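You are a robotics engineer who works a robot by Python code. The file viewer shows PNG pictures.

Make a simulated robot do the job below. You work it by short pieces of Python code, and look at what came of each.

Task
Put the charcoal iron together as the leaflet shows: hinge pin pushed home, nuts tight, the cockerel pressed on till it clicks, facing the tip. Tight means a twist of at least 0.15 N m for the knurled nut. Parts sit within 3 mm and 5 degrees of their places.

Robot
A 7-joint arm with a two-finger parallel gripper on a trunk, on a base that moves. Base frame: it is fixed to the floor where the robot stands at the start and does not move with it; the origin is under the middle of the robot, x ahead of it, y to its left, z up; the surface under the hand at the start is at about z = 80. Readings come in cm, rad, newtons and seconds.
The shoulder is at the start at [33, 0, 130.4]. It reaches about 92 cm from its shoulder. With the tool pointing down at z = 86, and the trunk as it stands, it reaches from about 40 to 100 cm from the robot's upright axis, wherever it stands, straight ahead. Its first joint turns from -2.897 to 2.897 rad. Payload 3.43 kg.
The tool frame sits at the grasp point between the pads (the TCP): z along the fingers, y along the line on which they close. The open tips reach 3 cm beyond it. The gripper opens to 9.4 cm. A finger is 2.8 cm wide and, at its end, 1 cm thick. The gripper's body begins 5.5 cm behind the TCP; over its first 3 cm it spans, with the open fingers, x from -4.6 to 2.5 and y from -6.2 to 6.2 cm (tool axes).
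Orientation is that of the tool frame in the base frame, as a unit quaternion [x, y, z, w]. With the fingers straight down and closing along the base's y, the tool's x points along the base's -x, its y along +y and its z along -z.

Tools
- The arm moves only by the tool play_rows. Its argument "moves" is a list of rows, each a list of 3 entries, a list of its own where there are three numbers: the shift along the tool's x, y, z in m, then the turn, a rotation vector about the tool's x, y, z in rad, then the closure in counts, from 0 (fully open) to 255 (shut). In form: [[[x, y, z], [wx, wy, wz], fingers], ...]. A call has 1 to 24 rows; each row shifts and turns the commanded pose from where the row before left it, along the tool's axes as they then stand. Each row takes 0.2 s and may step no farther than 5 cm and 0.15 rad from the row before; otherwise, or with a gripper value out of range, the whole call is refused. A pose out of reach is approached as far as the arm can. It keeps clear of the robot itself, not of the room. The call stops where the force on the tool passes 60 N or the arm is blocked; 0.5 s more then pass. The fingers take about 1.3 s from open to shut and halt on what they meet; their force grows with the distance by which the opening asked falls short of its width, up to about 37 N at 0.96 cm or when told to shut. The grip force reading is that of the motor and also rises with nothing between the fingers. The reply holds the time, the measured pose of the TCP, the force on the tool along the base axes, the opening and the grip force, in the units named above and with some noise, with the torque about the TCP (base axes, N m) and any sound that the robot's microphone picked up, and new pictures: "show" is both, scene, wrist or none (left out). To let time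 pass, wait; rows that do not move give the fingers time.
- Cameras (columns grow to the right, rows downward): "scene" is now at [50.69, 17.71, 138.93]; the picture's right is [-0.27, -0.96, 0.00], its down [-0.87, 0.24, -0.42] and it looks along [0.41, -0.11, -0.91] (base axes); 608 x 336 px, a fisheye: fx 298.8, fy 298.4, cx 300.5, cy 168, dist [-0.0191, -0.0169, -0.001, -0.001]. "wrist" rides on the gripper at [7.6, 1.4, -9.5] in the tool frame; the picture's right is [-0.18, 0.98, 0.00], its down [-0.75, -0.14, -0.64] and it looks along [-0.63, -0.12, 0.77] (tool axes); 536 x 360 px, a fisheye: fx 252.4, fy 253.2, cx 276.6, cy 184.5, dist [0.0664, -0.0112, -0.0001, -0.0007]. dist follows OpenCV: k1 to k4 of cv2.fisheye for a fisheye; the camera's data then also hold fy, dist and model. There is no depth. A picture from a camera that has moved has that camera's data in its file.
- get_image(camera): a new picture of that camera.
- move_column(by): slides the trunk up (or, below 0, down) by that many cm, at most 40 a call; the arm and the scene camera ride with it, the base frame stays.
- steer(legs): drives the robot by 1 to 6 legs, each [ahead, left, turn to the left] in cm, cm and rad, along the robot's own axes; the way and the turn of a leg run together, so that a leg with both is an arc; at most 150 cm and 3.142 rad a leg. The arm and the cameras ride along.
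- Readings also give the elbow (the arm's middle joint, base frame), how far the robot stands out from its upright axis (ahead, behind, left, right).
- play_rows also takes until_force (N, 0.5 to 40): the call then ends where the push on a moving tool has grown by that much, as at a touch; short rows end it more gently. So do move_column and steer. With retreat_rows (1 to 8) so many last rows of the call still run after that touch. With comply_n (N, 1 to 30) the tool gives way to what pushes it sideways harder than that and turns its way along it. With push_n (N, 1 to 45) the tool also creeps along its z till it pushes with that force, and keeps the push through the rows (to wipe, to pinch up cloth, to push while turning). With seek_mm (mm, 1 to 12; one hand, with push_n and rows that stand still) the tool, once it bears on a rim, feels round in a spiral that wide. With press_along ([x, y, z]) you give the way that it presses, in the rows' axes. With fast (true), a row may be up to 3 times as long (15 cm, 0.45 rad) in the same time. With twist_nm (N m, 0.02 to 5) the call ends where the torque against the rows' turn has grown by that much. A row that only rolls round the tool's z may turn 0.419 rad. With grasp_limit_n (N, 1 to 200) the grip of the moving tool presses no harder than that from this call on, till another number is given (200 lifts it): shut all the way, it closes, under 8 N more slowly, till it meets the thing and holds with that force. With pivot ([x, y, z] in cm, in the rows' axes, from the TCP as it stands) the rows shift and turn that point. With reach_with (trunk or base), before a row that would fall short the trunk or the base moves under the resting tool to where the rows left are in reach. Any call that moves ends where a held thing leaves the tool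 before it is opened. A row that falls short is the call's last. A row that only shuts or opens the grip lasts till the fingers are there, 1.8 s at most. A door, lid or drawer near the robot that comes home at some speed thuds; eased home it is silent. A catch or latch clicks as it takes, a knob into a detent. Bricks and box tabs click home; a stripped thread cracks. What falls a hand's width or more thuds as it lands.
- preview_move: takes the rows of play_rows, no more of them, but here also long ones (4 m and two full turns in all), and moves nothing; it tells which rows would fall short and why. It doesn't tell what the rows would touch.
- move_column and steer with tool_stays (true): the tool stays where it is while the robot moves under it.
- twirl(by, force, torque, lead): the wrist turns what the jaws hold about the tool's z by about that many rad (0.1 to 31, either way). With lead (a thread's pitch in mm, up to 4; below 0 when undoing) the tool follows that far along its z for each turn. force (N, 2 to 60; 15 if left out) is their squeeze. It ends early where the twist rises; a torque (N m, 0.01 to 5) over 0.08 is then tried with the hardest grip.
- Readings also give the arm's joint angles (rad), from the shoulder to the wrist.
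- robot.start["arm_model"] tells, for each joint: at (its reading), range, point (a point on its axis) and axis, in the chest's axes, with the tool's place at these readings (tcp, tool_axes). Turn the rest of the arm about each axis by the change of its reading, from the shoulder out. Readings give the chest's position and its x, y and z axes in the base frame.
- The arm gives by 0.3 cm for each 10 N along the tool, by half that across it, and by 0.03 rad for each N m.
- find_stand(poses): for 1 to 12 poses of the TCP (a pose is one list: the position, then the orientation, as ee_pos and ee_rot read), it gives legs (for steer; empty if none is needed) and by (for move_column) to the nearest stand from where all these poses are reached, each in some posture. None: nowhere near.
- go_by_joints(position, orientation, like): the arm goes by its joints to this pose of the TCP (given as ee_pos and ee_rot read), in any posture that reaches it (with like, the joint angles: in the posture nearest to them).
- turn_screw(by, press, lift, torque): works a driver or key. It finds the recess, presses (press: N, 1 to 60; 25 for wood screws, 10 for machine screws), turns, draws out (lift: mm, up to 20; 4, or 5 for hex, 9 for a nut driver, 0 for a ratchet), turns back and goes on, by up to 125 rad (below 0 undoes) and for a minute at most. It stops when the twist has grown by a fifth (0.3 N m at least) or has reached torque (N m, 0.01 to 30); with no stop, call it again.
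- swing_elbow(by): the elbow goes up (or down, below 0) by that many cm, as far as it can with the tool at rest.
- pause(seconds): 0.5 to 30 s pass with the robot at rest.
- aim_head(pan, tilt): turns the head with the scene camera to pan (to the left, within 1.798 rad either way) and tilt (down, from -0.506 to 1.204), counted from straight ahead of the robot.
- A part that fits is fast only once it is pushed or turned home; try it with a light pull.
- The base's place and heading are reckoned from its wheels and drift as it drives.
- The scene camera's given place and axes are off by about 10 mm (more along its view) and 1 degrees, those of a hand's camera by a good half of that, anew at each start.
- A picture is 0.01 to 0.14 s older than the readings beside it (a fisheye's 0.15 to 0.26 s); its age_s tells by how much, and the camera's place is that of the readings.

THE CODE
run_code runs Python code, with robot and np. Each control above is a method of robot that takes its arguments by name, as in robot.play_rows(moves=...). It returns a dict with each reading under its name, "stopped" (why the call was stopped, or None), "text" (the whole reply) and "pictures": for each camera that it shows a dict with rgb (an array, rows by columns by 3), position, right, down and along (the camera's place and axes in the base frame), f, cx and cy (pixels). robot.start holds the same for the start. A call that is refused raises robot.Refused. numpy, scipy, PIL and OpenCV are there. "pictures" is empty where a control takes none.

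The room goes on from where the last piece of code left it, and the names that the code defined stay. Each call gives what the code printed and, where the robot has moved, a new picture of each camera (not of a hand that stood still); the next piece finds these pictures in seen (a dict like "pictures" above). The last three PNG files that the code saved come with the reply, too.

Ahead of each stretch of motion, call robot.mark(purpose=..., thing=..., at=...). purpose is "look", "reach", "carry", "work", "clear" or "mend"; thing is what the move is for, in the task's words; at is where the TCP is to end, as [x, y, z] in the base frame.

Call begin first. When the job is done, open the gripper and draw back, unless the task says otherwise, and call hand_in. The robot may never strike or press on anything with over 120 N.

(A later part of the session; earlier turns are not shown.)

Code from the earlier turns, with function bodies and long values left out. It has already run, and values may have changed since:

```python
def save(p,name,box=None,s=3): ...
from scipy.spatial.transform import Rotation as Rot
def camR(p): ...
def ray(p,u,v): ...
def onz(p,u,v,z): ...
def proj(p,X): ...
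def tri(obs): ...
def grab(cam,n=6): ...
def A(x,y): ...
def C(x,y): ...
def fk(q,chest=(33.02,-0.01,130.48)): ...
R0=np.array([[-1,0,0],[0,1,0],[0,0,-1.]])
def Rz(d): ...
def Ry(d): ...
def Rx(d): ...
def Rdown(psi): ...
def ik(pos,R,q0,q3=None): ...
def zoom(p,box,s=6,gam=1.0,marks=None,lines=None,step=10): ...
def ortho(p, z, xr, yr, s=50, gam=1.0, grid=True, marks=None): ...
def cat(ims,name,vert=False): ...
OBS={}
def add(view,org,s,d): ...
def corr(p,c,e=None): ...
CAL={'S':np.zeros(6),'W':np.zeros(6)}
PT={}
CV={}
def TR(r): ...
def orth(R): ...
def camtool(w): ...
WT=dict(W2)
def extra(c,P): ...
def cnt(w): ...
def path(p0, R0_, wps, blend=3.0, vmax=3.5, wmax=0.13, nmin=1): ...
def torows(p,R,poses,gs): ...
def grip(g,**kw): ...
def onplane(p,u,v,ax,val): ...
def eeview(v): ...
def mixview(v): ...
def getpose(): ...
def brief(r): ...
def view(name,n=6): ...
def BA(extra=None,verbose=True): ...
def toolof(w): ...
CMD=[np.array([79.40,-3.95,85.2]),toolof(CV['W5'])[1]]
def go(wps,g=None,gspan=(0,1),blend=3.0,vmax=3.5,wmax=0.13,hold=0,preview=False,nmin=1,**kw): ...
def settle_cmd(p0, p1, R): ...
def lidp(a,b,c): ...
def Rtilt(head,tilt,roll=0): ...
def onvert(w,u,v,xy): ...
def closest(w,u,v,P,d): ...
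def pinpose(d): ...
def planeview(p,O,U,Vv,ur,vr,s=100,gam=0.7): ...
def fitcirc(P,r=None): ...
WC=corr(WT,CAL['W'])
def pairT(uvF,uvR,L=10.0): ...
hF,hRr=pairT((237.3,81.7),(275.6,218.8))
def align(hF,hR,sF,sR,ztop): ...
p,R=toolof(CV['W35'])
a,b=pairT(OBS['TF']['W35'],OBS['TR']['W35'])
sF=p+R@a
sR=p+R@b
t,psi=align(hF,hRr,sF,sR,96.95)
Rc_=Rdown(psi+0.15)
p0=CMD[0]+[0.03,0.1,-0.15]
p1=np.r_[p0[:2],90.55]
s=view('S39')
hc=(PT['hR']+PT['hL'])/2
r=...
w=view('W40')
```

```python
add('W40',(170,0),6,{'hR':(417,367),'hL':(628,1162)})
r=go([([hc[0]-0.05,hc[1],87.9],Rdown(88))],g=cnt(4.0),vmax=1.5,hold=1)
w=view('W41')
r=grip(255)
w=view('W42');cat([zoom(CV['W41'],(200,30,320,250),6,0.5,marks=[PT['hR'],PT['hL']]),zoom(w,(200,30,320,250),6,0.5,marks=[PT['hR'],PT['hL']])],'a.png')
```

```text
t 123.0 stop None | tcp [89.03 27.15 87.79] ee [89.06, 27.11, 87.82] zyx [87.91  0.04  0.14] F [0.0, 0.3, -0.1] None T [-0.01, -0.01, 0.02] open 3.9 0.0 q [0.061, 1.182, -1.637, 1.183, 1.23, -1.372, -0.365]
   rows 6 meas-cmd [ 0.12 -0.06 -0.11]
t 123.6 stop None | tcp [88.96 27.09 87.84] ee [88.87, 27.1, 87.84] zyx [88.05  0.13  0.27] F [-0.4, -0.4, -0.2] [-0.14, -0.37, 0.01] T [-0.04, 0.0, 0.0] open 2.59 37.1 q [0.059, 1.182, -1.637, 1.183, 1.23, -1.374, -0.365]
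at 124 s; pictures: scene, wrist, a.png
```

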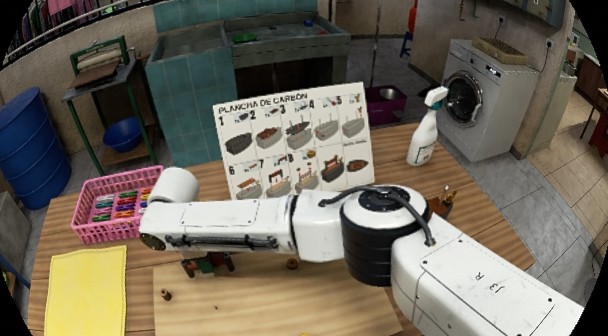

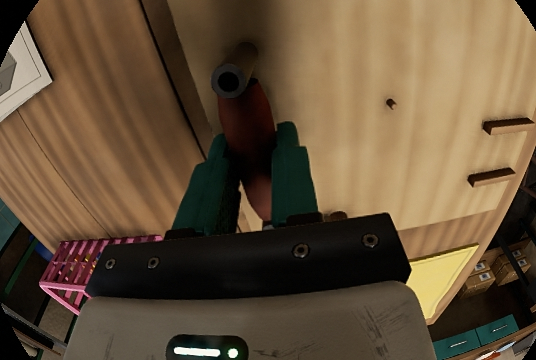

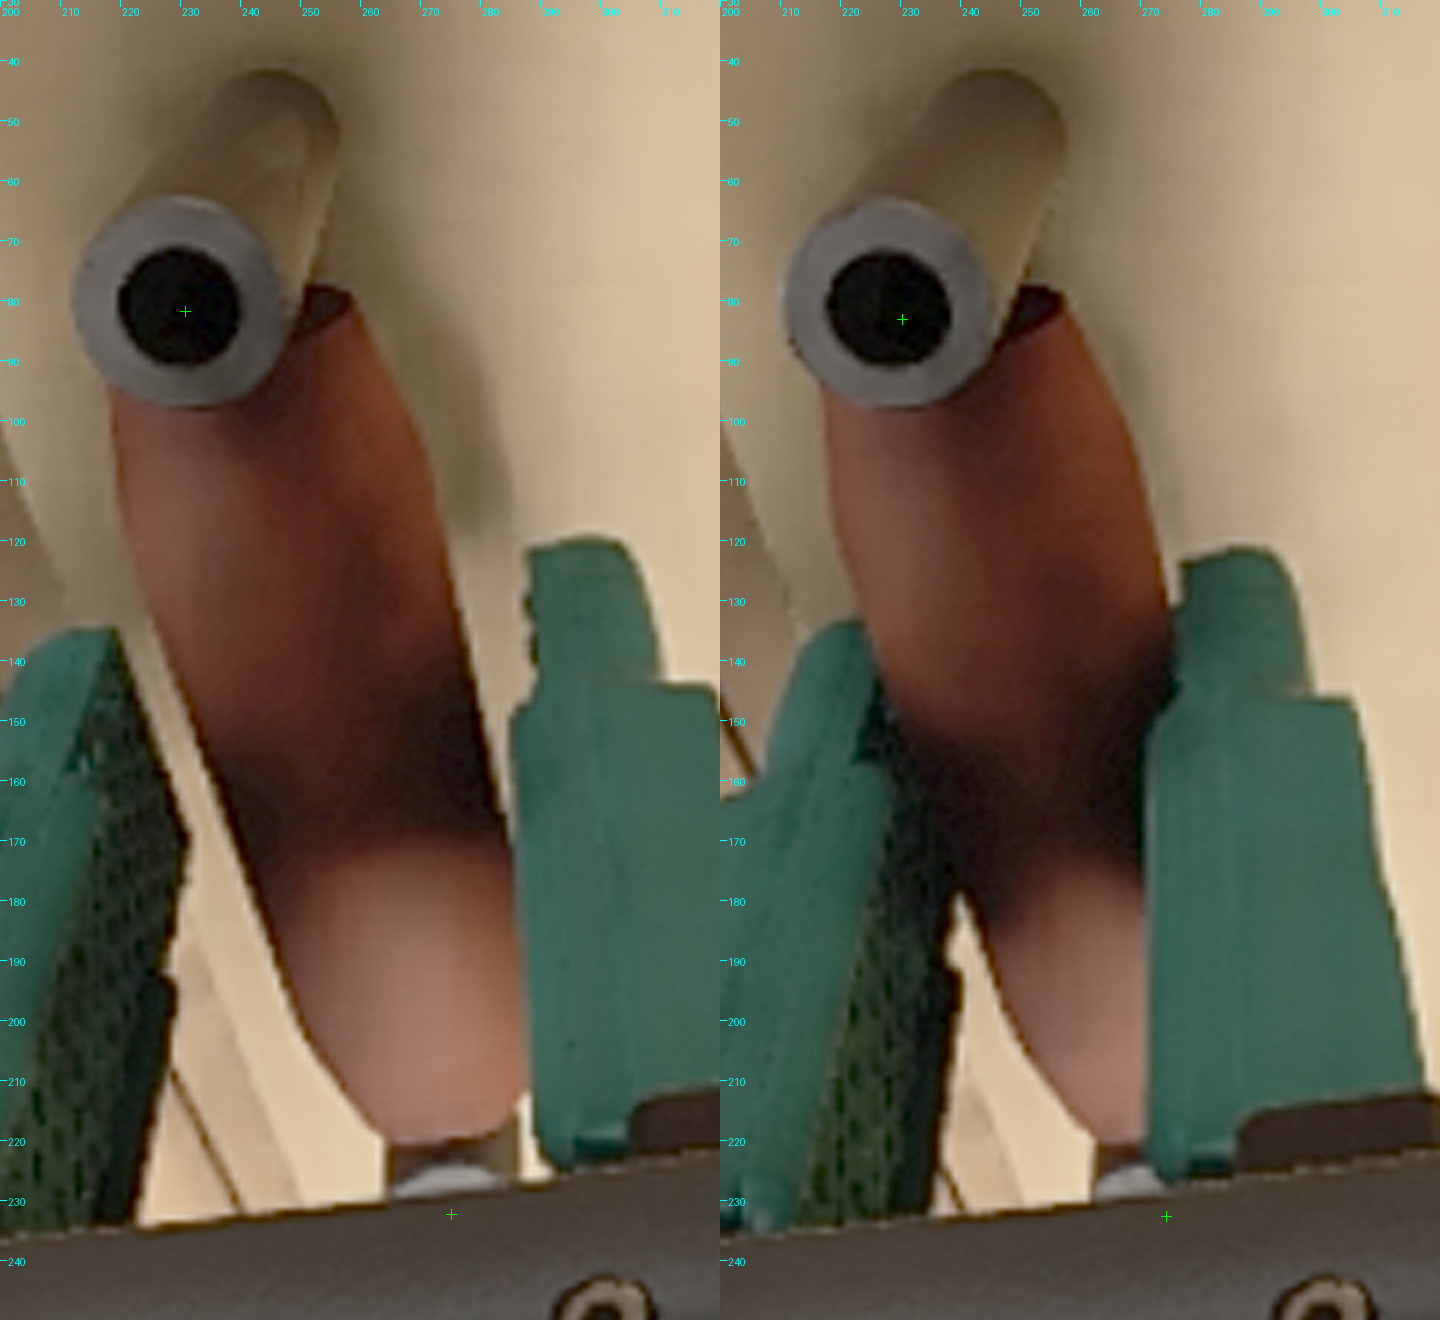

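```python
add('W41',(200,30),6,{'hR':(180,306)})
BA(extra,['T']);WC=corr(WT,CAL['W'])
topT=onplane(WC,200+(889-720)/6,30+308/6,2,0.48)
e=[onplane(WC,200+(u-720)/6,30+v/6,2,6.77) for u,v in[(950,87),(995,67),(1030,77),(1056,100),(1067,135)]];c=fitcirc(e,0.78);botT=np.array([c[0],c[1],6.77]);print(topT,botT,c)
e=[onplane(WC,200+(u)/6,30+v/6,2,6.77) for u,v in[(225,88),(270,67),(305,77),(330,100),(341,135)]];print(onplane(WC,230,81,2,.48),fitcirc(e,0.78))
sF=PT['TF'].copy();sR=PT['TR'].copy();zs=96.08
def handle_pose(topT,botT,sF,sR,z):
    a=botT-topT;a/=np.linalg.norm(a);x=np.array([1,-0.003,0]);x-=a*(x@a);x/=np.linalg.norm(x);Ht=np.array([x,np.cross(a,x),a]).T
    X=np.r_[(sF-sR)[:2],0];X/=np.linalg.norm(X);Z=np.array([0,0,-1.]);Hw=np.array([X,np.cross(Z,X),Z]).T
    R=Hw@Ht.T;return np.r_[((sF+sR)/2)[:2],z]+5*X-R@botT,R
t,Rh=handle_pose(topT,botT,sF,sR,zs+0.6);print(t,Rot.from_matrix(Rh@R0.T).as_euler('ZYX',degrees=True))
Rh=Rh@Rot.from_euler('xyz',[0.15,-0.1,-0.1],degrees=True).as_matrix()
robot.mark(purpose='carry',thing='handle',at=[float(t[0]),float(t[1]),95.6])
r=go([(CMD[0]+[0,0,6],CMD[1]),([87,12,102],Rdown(89)),([t[0],-12,105.5],Rh),(t+[0,0,2.2],Rh),(t,Rh)],vmax=4.0,hold=2)
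w=view('W43');zoom(w,(190,0,320,130),10,0.6,marks=[sF,np.r_[sF[:2],88.8]]).save('a.png')
s=view('S43');p,R=toolof(w);print(p+R@botT,p+R@topT);zoom(s,(395,155,470,225),15,0.6,marks=[sF,sR,p+R@botT,p+R@(botT-[10,0,0])]).save('b.png')
```

```text
TF [ 85.42 -30.82  96.13] [0.06 0.06 0.15] err (0.5, 'S35')
TR [ 85.1  -20.78  96.15] [0.06 0.1  0.12] err (0.1, 'W35')
S [ 0.888 -0.486 -1.125  0.008 -0.003  0.005] 
W [ 1.0565  0.1405 -0.6864 -0.003   0.0038  0.0057] [0.03  0.036 0.056 0.001 0.001 0.001] cost 89.6 331
[ 4.96827687 -0.04938313  0.48      ] [4.91907785 0.07971853 6.77      ] [4.91907785 0.07971853 0.77802346]
[4.96452767 0.03165515 0.48      ] [4.92935427 0.02264287 0.77720664]
[ 85.21750314 -25.82950389 103.41153662] [91.66864752  0.44805171 -1.17582538]
t 127.7 stop None | tcp [ 85.18 -25.82 103.59] ee [85.15, -25.85, 103.6] zyx [91.83  0.74 -1.07] F [-0.6, -0.2, -1.1] [-0.06, -0.08, -1.45] T [-0.01, 0.0, 0.0] open 2.58 36.8 q [1.162, 1.398, -1.571, 1.655, 1.377, -1.573, -1.114]
   rows 20 meas-cmd [-0.04  0.01  0.18]
[ 85.38238778 -30.81813777  96.88035759] [ 85.39298625 -30.78620958 103.17178478]
at 128 s; pictures: scene, wrist, a.png, b.png
```

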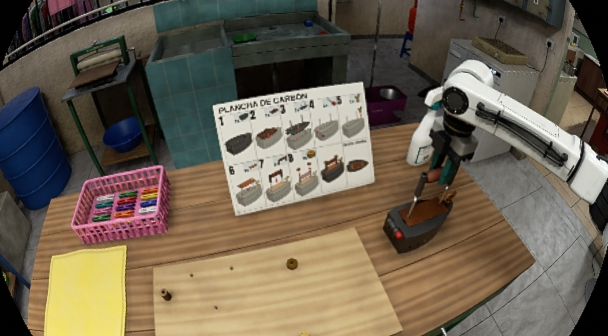

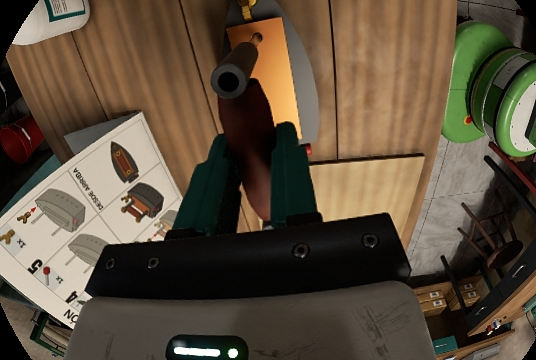

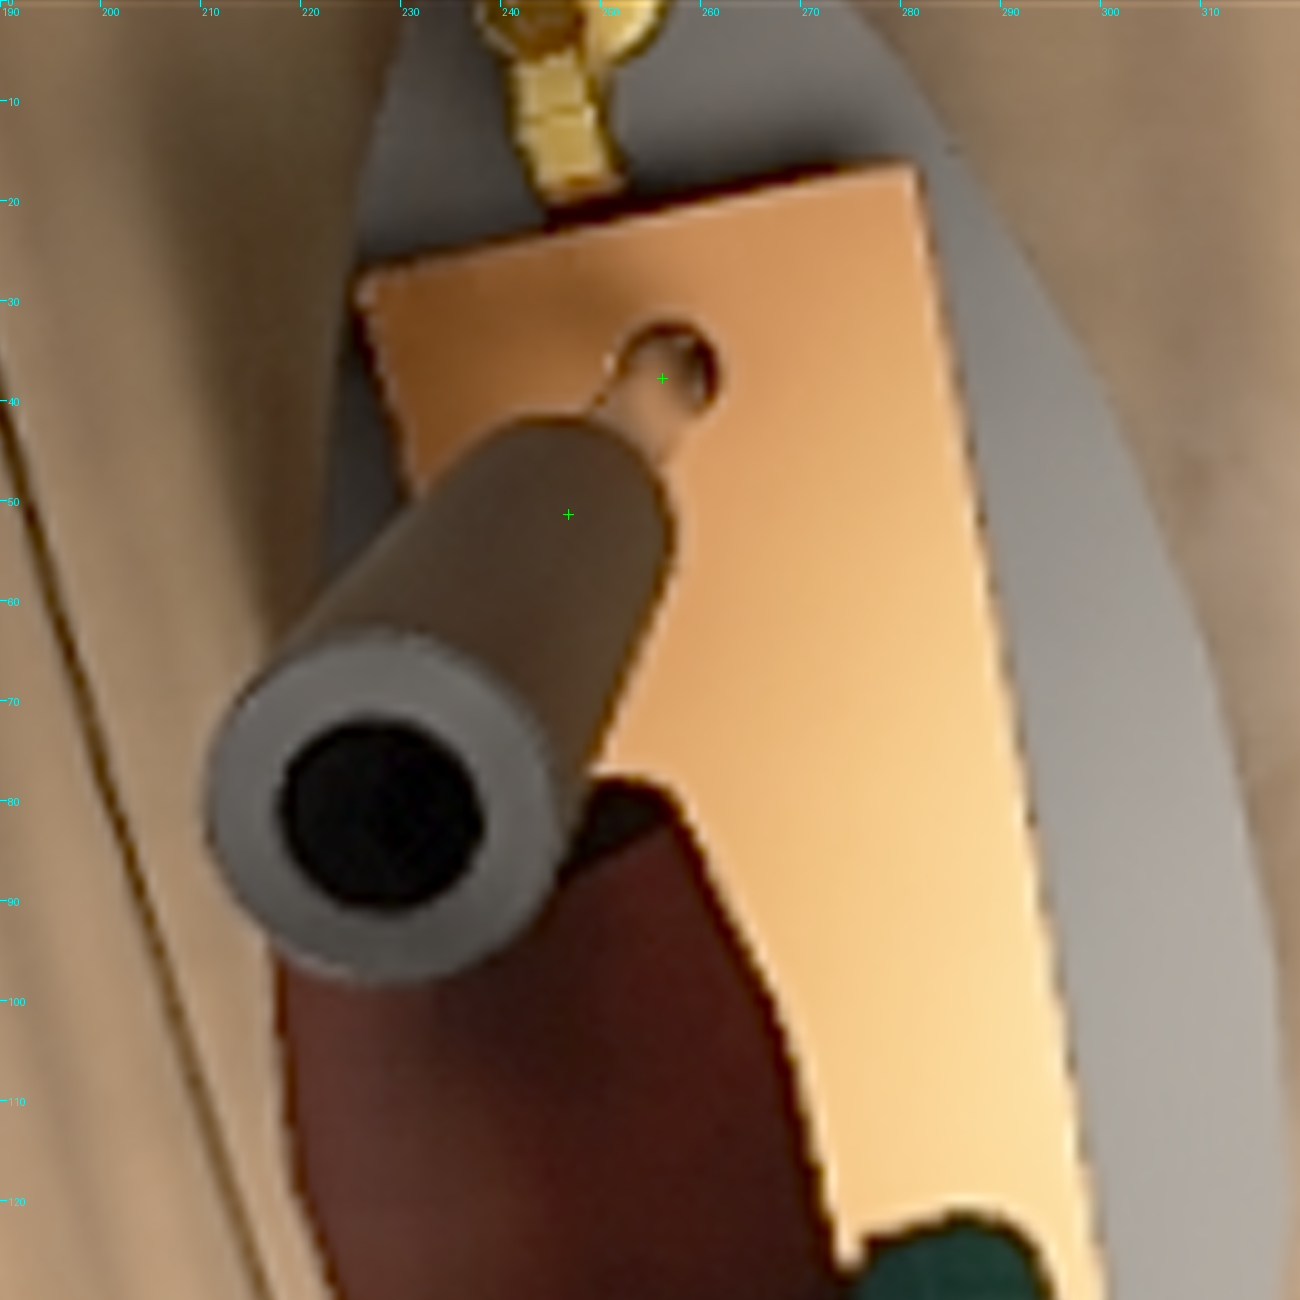

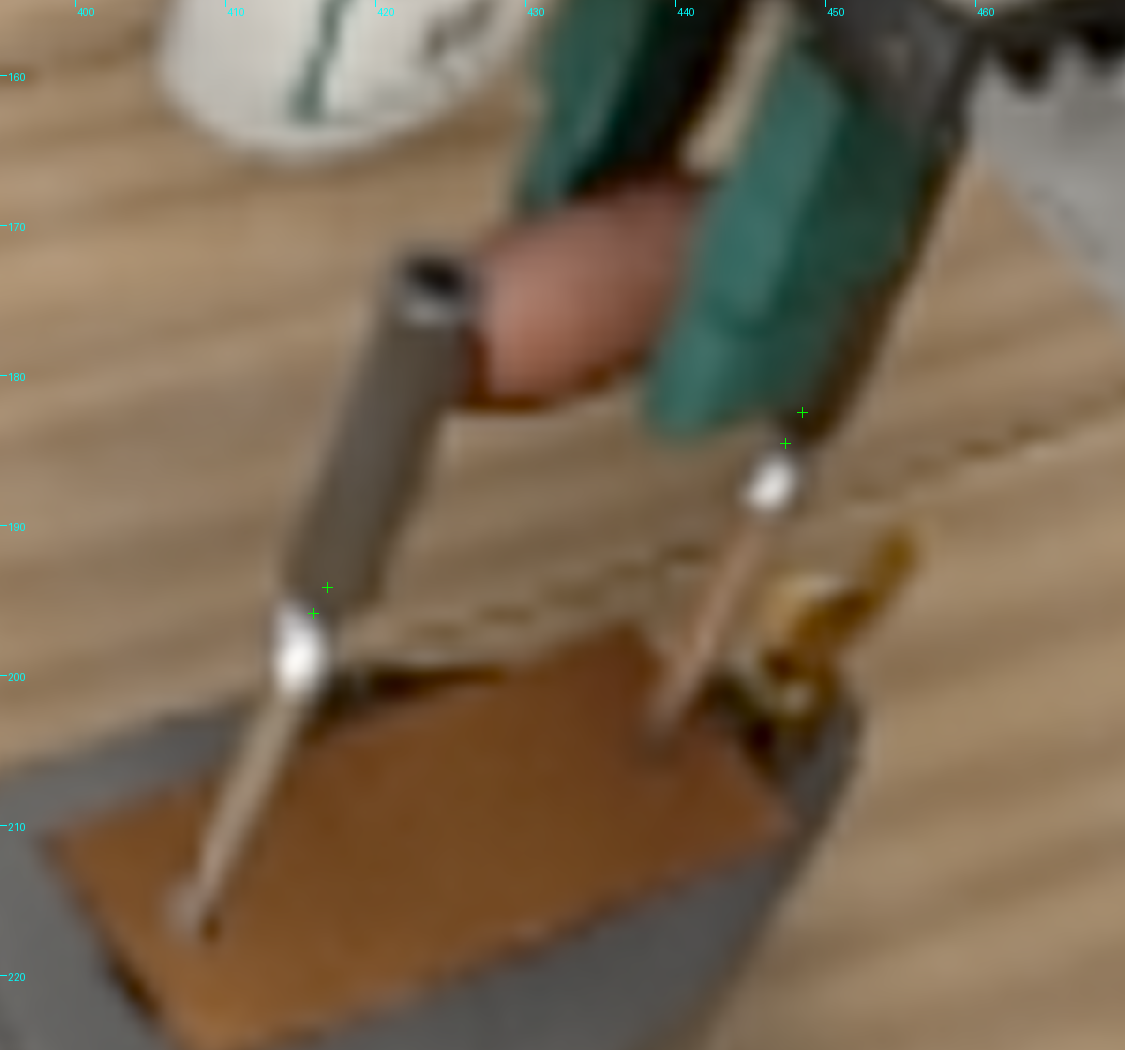

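```python
p0=CMD[0].copy();p1=np.r_[p0[:2],95.1]+[0,-0.03,0]
r=go([(p1,Rh)],vmax=0.5,until_force=5)
if r['stopped']: settle_cmd(p0,p1,Rh)
w=view('W44');zoom(w,(190,0,320,130),8,0.6).save('a.png')
s=view('S44');zoom(s,(380,165,465,255),12,0.6).save('b.png')
```

```text
t 132.2 stop stopped in row 19: the force on the tool changed by as much as was asked; the commanded pose now lies on the row's line, as far along as the tool got | tcp [ 85.31 -25.87  95.49] ee [85.3, -25.87, 95.46] zyx [91.75  0.27 -1.48] F [-2.0, 0.4, -1.9] None T [0.07, 0.07, 0.01] open 2.58 36.7 q [1.15, 1.288, -1.662, 1.574, 1.271, -1.463, -1.15]
   >> stopped in row 19: the force on the tool changed by as much as was asked; the commanded pose now lies on the row's line, as far along as the tool got
at 132 s; pictures: scene, wrist, a.png, b.png
```

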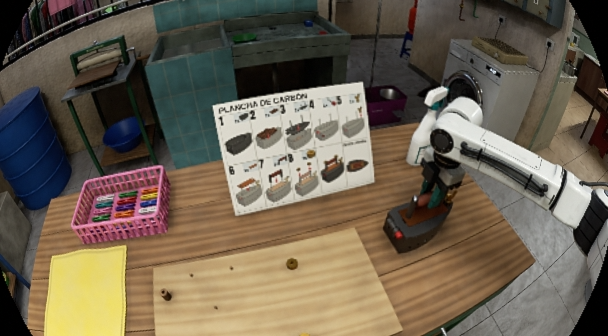

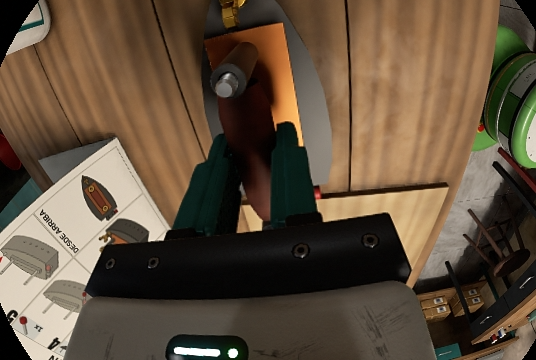

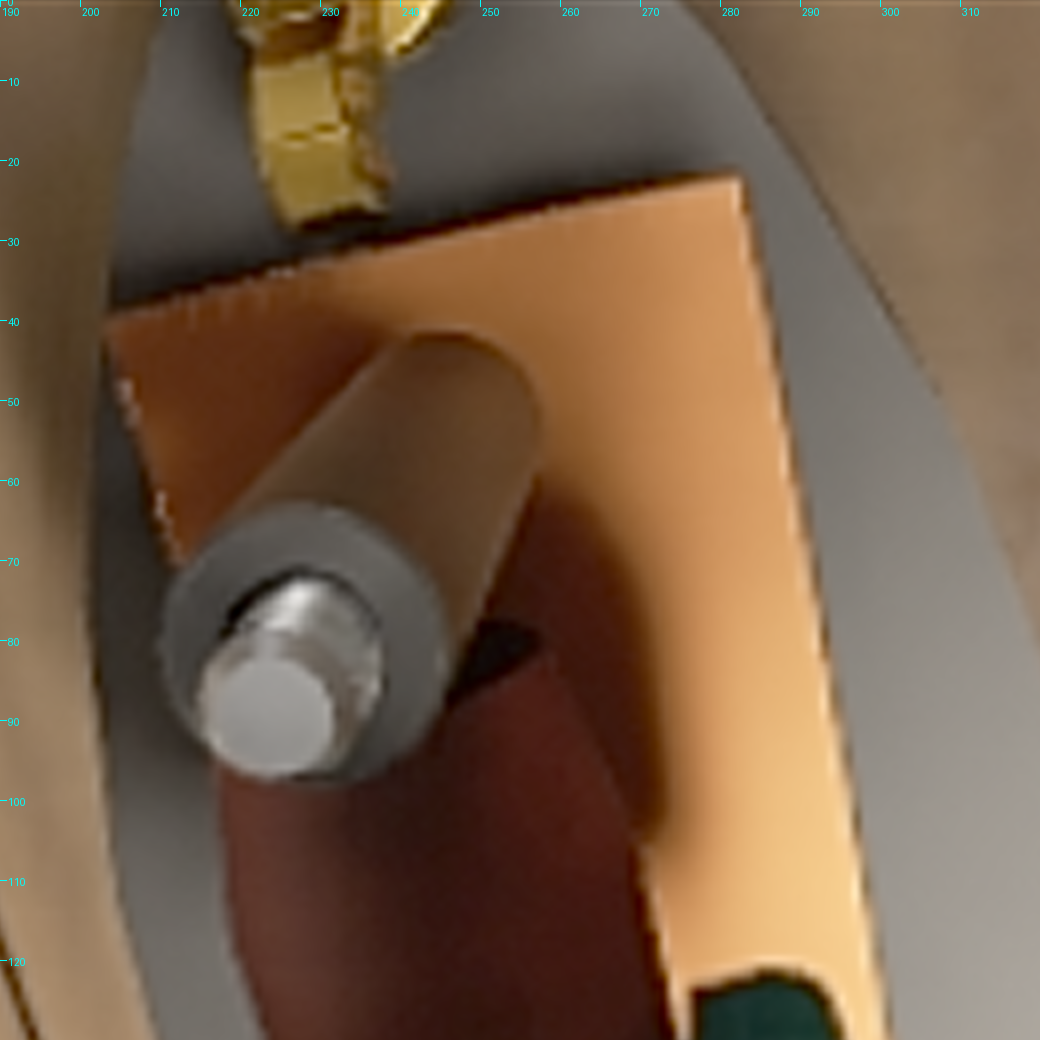

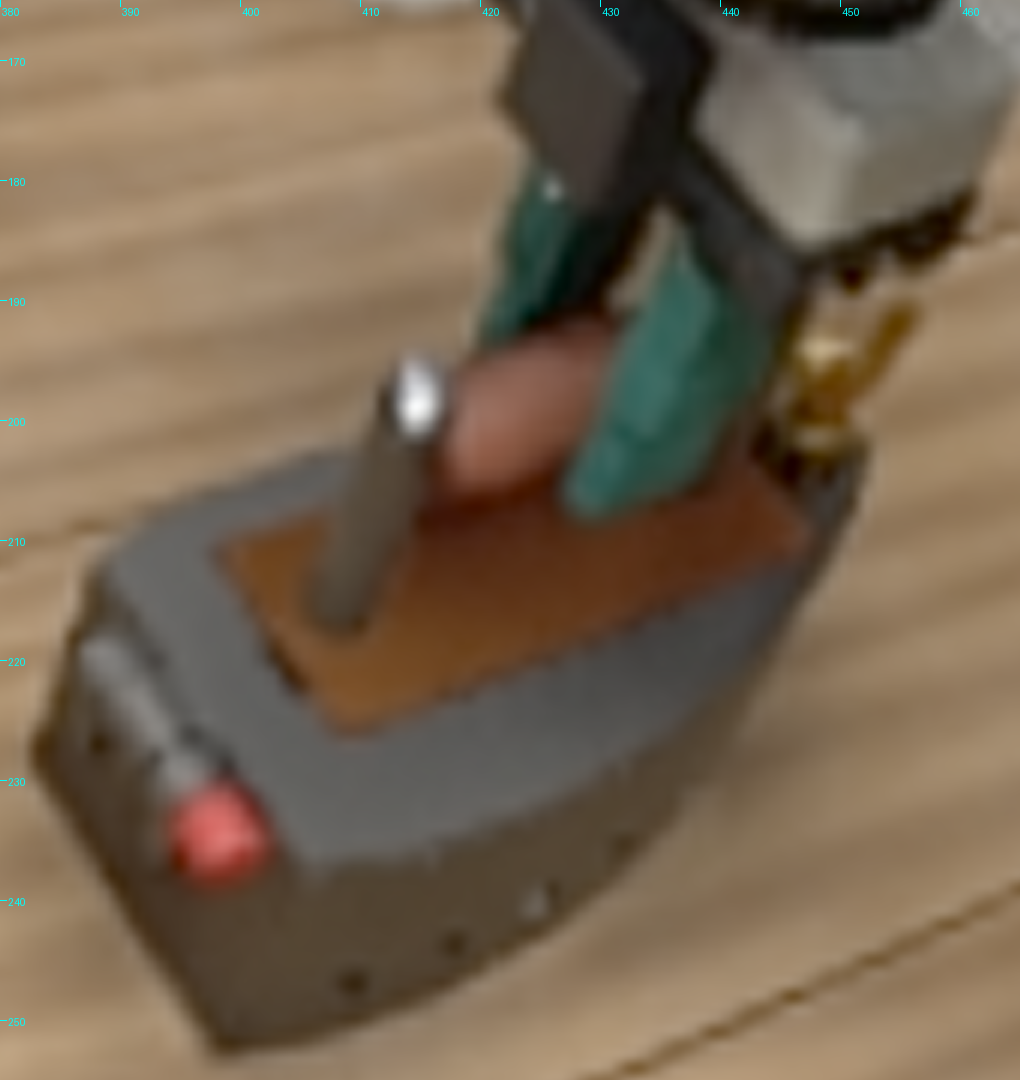

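```python
add('W44',(190,0),8,{'TF':(269,717)})
robot.mark(purpose='clear',thing='handle',at=[85.3,-25.5,101])
r=grip(cnt(4.4))
r=go([(np.r_[CMD[0][:2],100.8]+[0,.3,0],Rdown(91.7))],hold=1)
w=view('W45');zoom(w,(190,0,460,220),5.5,0.6,marks=[PT['TF'],PT['TR'],PT['board_nr']]).save('b.png')
n2=PT['nut2'];print(n2,PT['nut1'])
robot.mark(purpose='reach',thing='knurled nut',at=[float(n2[0]),float(n2[1]),84.45])
r=go([([85.5,-14,101.5],Rdown(91)),([n2[0],n2[1]-1,94],Rdown(90)),([n2[0],n2[1],87.5],Rdown(90))],vmax=4.0,hold=2)
w=view('W46');zoom(w,(200,70,320,180),10,0.6,marks=[n2]).save('a.png')
```

```text
t 133.0 stop None | tcp [ 85.34 -25.88  95.45] ee [85.33, -25.88, 95.43] zyx [91.75  0.27 -1.47] F [0.3, -0.3, 0.9] [-0.12, -0.25, -0.12] T [-0.02, -0.01, 0.02] open 4.37 0.0 q [1.148, 1.288, -1.662, 1.573, 1.271, -1.463, -1.15]
t 134.3 stop None | tcp [ 85.35 -25.28 100.88] ee [85.35, -25.31, 100.92] zyx [91.59  0.18 -0.16] F [0.2, -0.2, 0.0] None T [0.0, -0.01, -0.03] open 4.37 0.0 q [1.147, 1.353, -1.588, 1.623, 1.347, -1.564, -1.122]
   rows 5 meas-cmd [0.14 0.28 0.08]
[85.89402831  8.11307746 82.36960183] [67.4779135  10.92394608 82.3799682 ]
t 137.6 stop None | tcp [85.89  8.07 87.48] ee [85.83, 8.07, 87.43] zyx [90.06 -0.12 -0.21] F [0.0, -0.3, 0.7] [0.46, -0.18, 0.56] T [-0.01, 0.03, 0.02] open 4.37 0.0 q [0.618, 1.119, -1.745, 1.635, 1.105, -1.442, -0.483]
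   rows 15 meas-cmd [-0.   -0.05 -0.02]
at 138 s; pictures: scene, wrist, b.png, a.png
```

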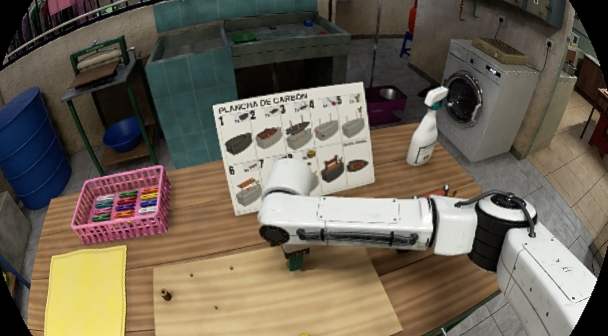

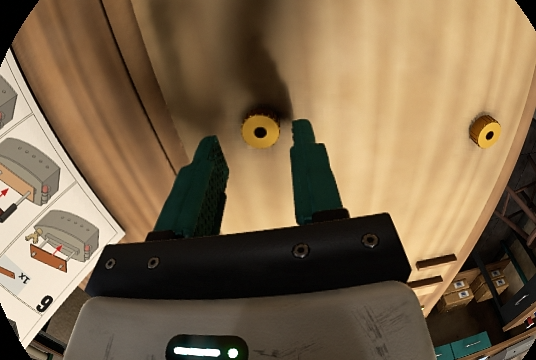

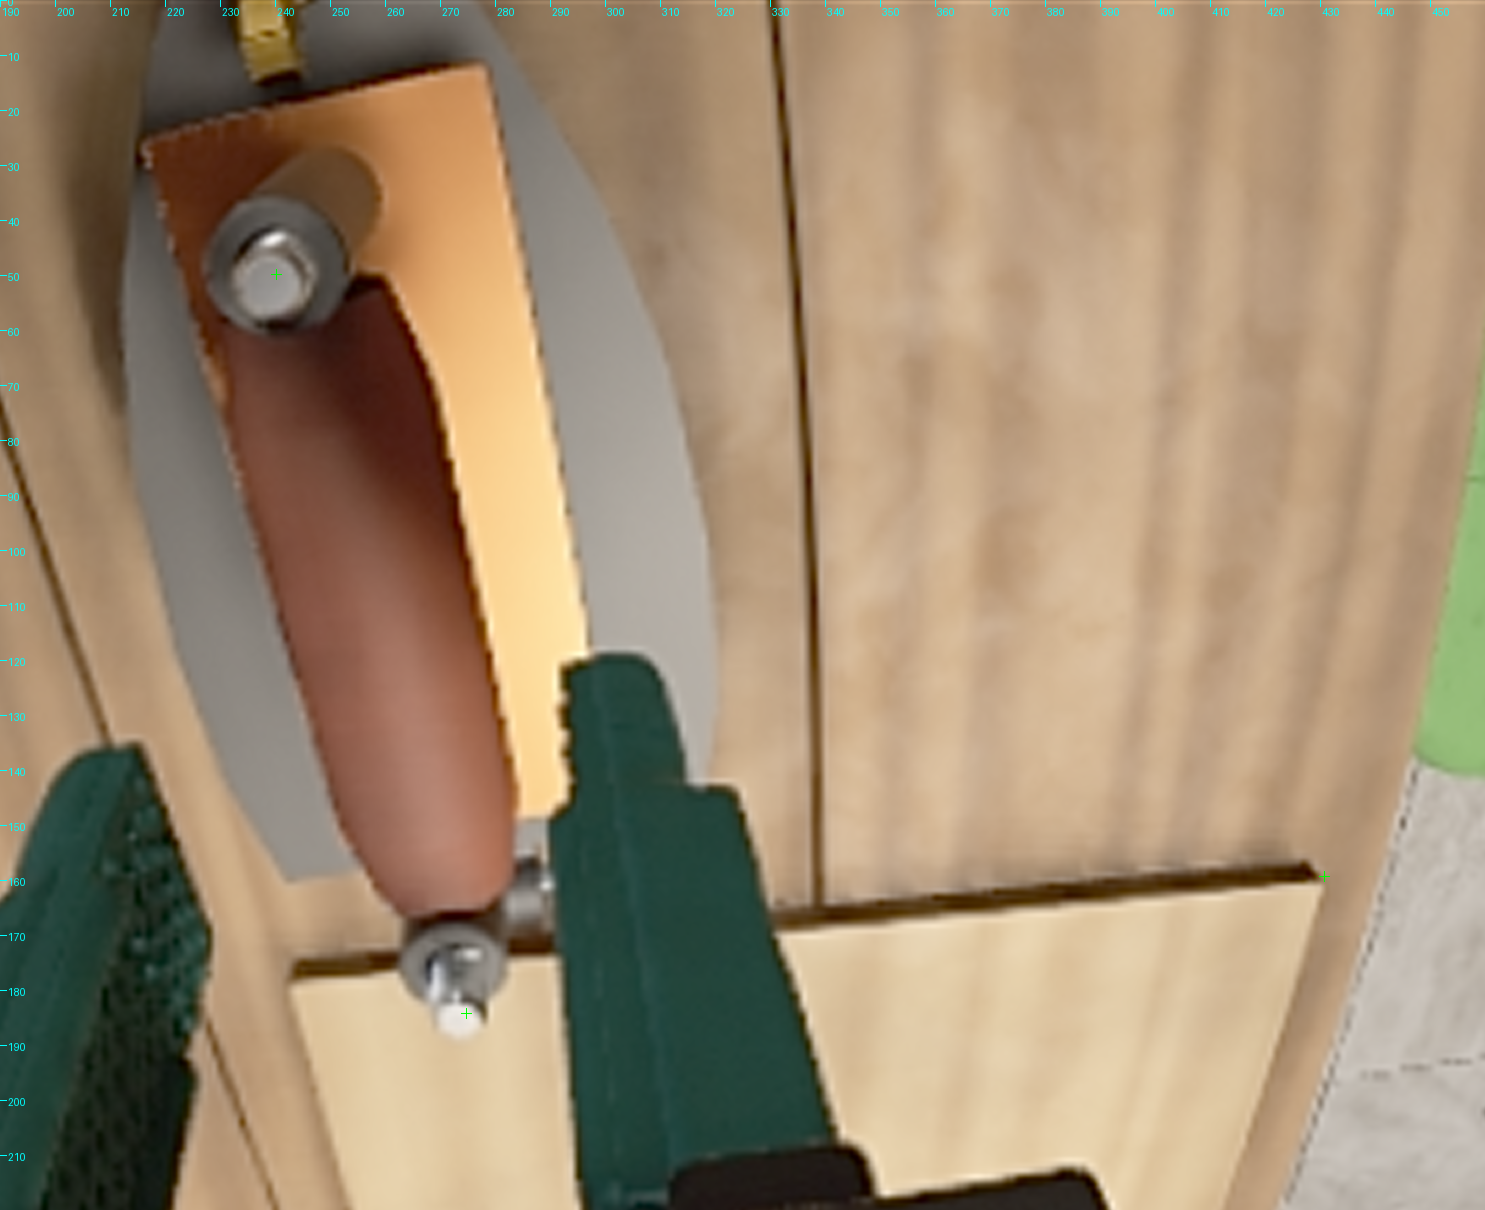

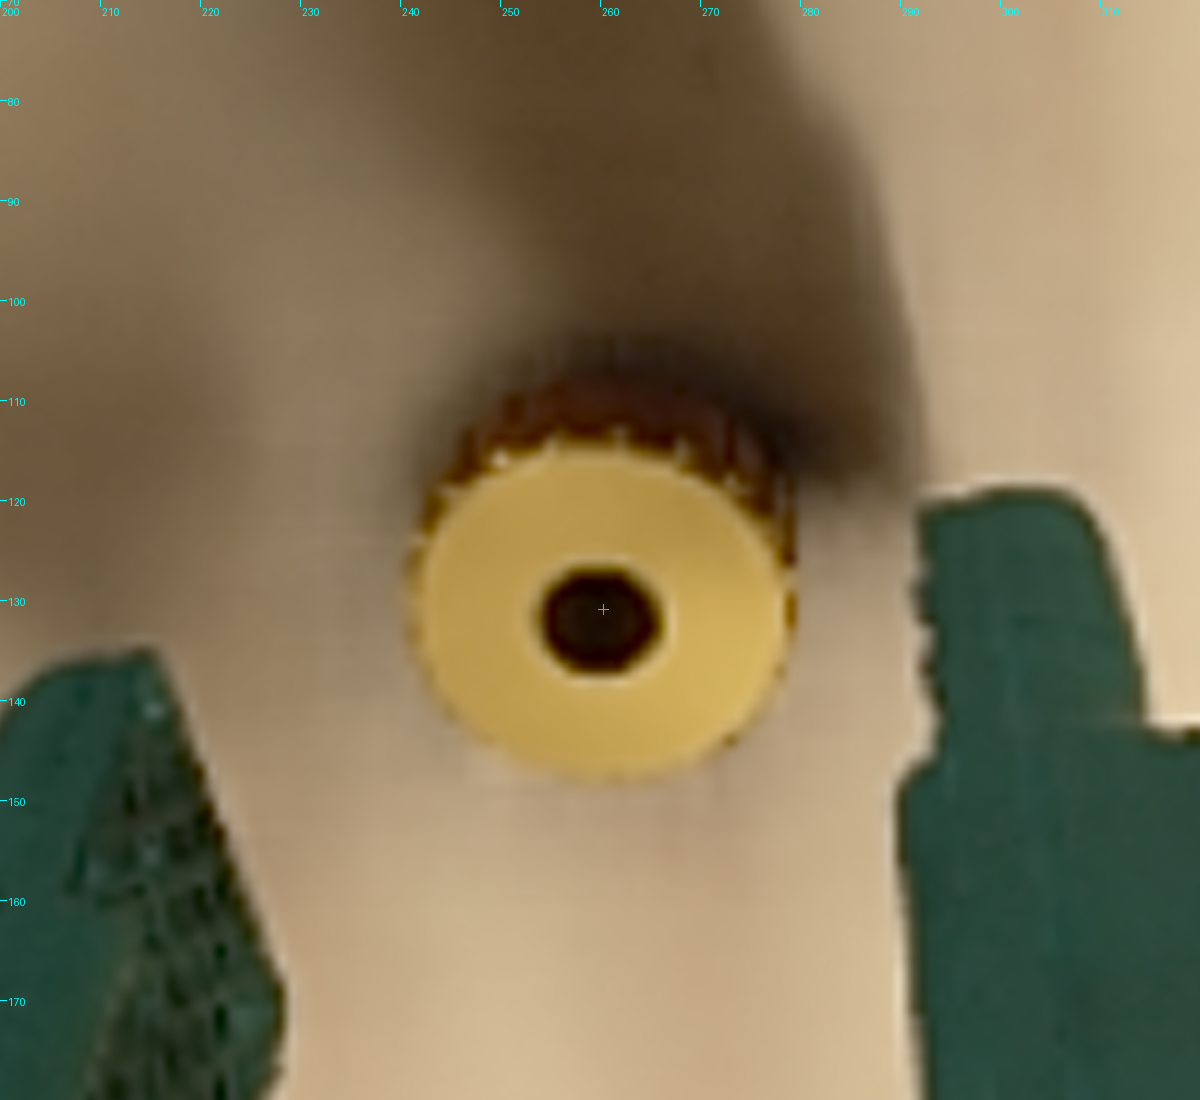

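```python
add('W45',(190,0),5.5,{'TF':(269,282),'TR':(459,1018),'board_nr':(1321,879),'board_fr':(289,981),'MF':(286,883)})
add('W46',(200,70),10,{'nut2':(599,621)})
w=CV['W46'];p,R=toolof(w);n=onz(w,259.9,132.1,82.37);d=n+[0,0,2.1]-p;print(d)
r=go([(CMD[0]+d+[-0.04,0,0],Rdown(90))],g=cnt(3.8),vmax=1.5,hold=1)
w=view('W47');p,R=toolof(w);cat([zoom(w,(200,100,320,200),8,0.6,marks=[np.r_[p[:2],82.37]]),zoom(w,(470,125,530,185),8,0.6,marks=[PT['nut1']])],'a.png')
zoom(CV['W46'],(455,100,515,160),8,0.6,marks=[PT['nut1']]).save('b.png')
```

```text
[ 0.05359909  0.12729569 -3.01465707]
t 138.7 stop None | tcp [85.86  8.34 84.54] ee [85.83, 8.33, 84.46] zyx [90.04  0.02 -0.08] F [0.1, -0.7, 0.0] None T [0.01, 0.0, 0.03] open 3.79 0.0 q [0.6, 1.08, -1.766, 1.578, 1.072, -1.4, -0.503]
   rows 5 meas-cmd [-0.05  0.1   0.05]
at 139 s; pictures: scene, wrist, a.png, b.png
```

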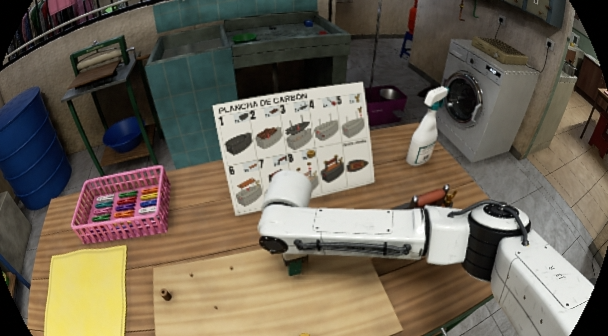

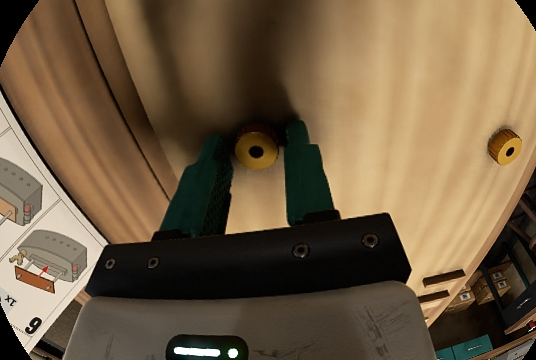

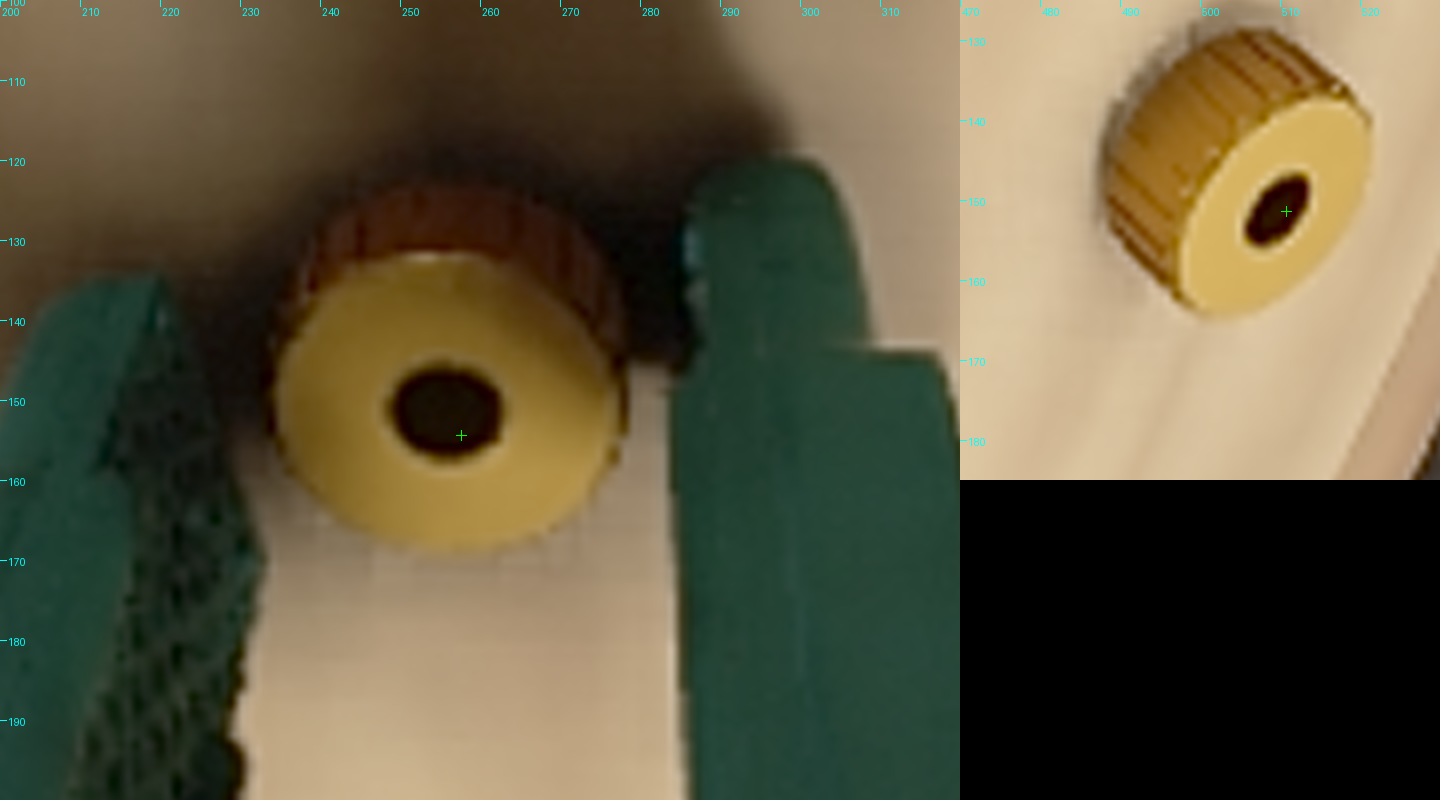

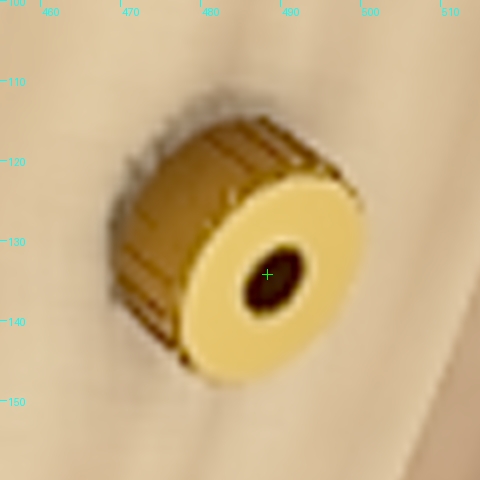

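```python
add('W47',(200,100),8,{'nut2':(446,413)});add('W47',(470-120,125),8,{'nut1':(1277,210)});add('W46',(455,100),8,{'nut1':(274,281)})
BA(extra,['nut','T']);WC=corr(WT,CAL['W'])
w=CV['W47'];p,R=toolof(w);n=onz(w,*OBS['nut2']['W47'],PT['nut2'][2]);d=n-p;print(p,d)
r=go([(CMD[0]+[d[0],d[1],0],CMD[1])],g=cnt(3.3),nmin=2)
r=grip(255)
w=view('W48');p,R=toolof(w);zoom(w,(200,100,320,200),8,0.6,marks=[np.r_[p[:2],82.37]]).save('a.png')
```

```text
nut2 [85.91  8.13 82.36] [0.05 0.04 0.07] err (0.4, 'W3')
nut1 [67.47 10.93 82.37] [0.05 0.05 0.08] err (0.4, 'S0')
TF [ 85.45 -30.81  96.11] [0.05 0.05 0.14] err (0.4, 'S35')
TR [ 85.13 -20.77  96.13] [0.05 0.09 0.12] err (0.2, 'S35')
S [ 0.878 -0.485 -1.124  0.008 -0.003  0.005] 
W [ 1.056   0.1399 -0.6858 -0.0029  0.004   0.0058] [0.03  0.036 0.055 0.001 0.001 0.001] cost 92.6 350
[85.83109341  8.30381681 84.60013209] [ 0.07732908 -0.16906837 -2.23915825]
t 139.4 stop None | tcp [85.86  8.06 84.52] ee [85.91, 8.05, 84.43] zyx [90.05 -0.11  0.01] F [-0.2, 0.0, -0.2] None T [0.06, -0.01, 0.01] open 3.47 0.0 q [0.602, 1.08, -1.765, 1.574, 1.073, -1.4, -0.508]
   rows 2 meas-cmd [-0.13 -0.01  0.04]
t 139.9 stop None | tcp [85.87  8.06 84.51] ee [85.92, 8.04, 84.41] zyx [90.05 -0.11  0.06] F [-0.5, 0.2, 0.4] [0.22, -0.61, 0.32] T [-0.02, 0.05, 0.01] open 2.47 36.7 q [0.602, 1.08, -1.765, 1.573, 1.073, -1.4, -0.51]
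at 140 s; pictures: scene, wrist, a.png
```

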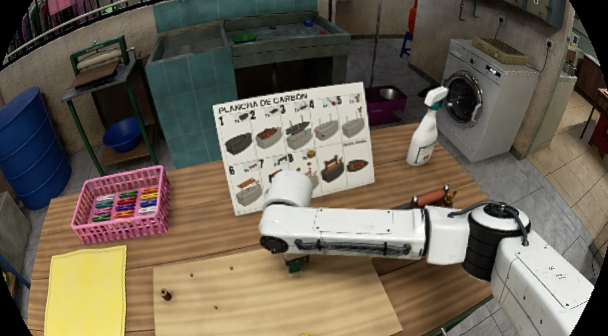

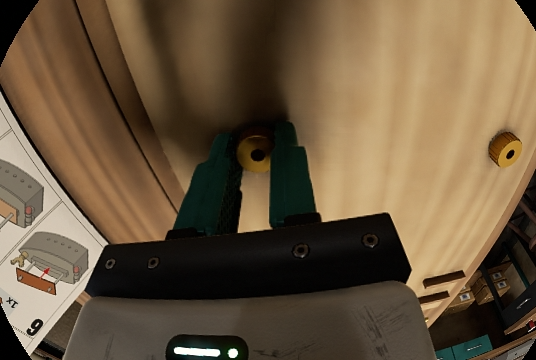

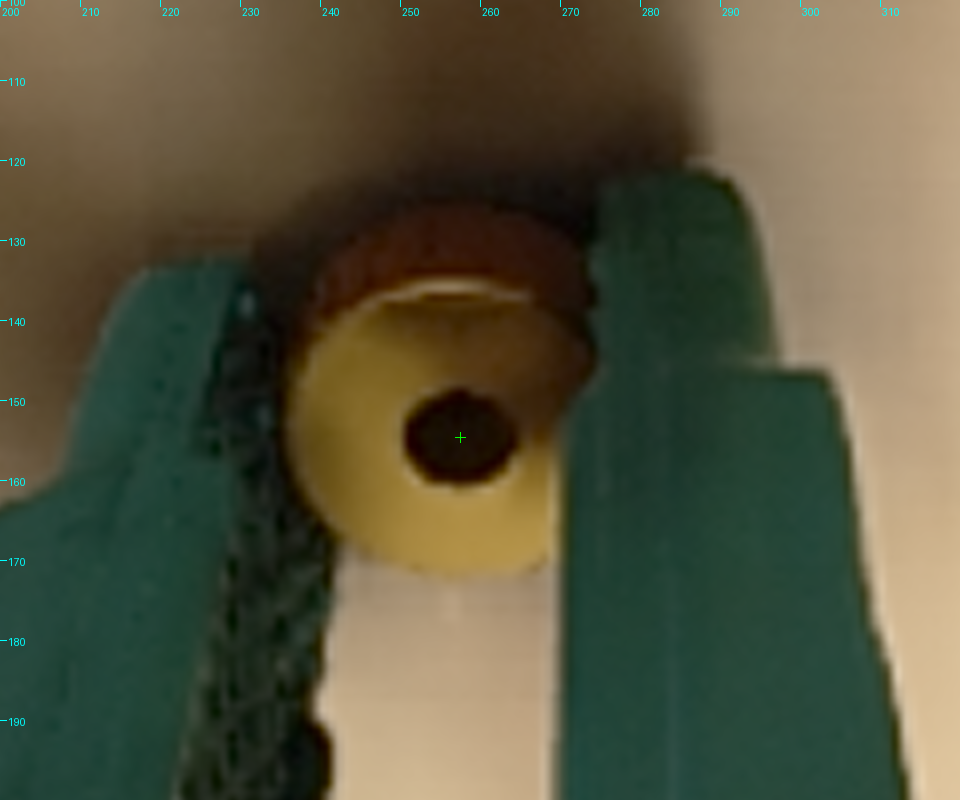

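```python
sF=PT['TF'].copy();sR=PT['TR'].copy()
robot.mark(purpose='carry',thing='knurled nut',at=[float(sF[0]),float(sF[1]),99.5])
r=go([(CMD[0]+[0,0,7],CMD[1]),([85.6,-8,103],Rdown(90)),([sF[0],sF[1],104.5],Rdown(90)),([sF[0],sF[1],103.2],Rdown(90))],vmax=4.0,hold=2)
w=view('W49');p,R=toolof(w);zoom(w,(200,30,320,160),9,0.6,marks=[sF,np.r_[p[:2],96.12]]).save('a.png')
```

```text
t 143.4 stop None | tcp [ 85.38 -30.71 103.45] ee [85.39, -30.77, 103.45] zyx [90.08 -0.12  0.19] F [-0.2, -1.0, -1.5] [-0.06, 0.27, -0.48] T [-0.02, 0.03, 0.03] open 2.47 36.6 q [1.162, 1.396, -1.548, 1.506, 1.398, -1.581, -1.232]
   rows 17 meas-cmd [-0.07  0.1   0.25]
at 143 s; pictures: scene, wrist, a.png
```

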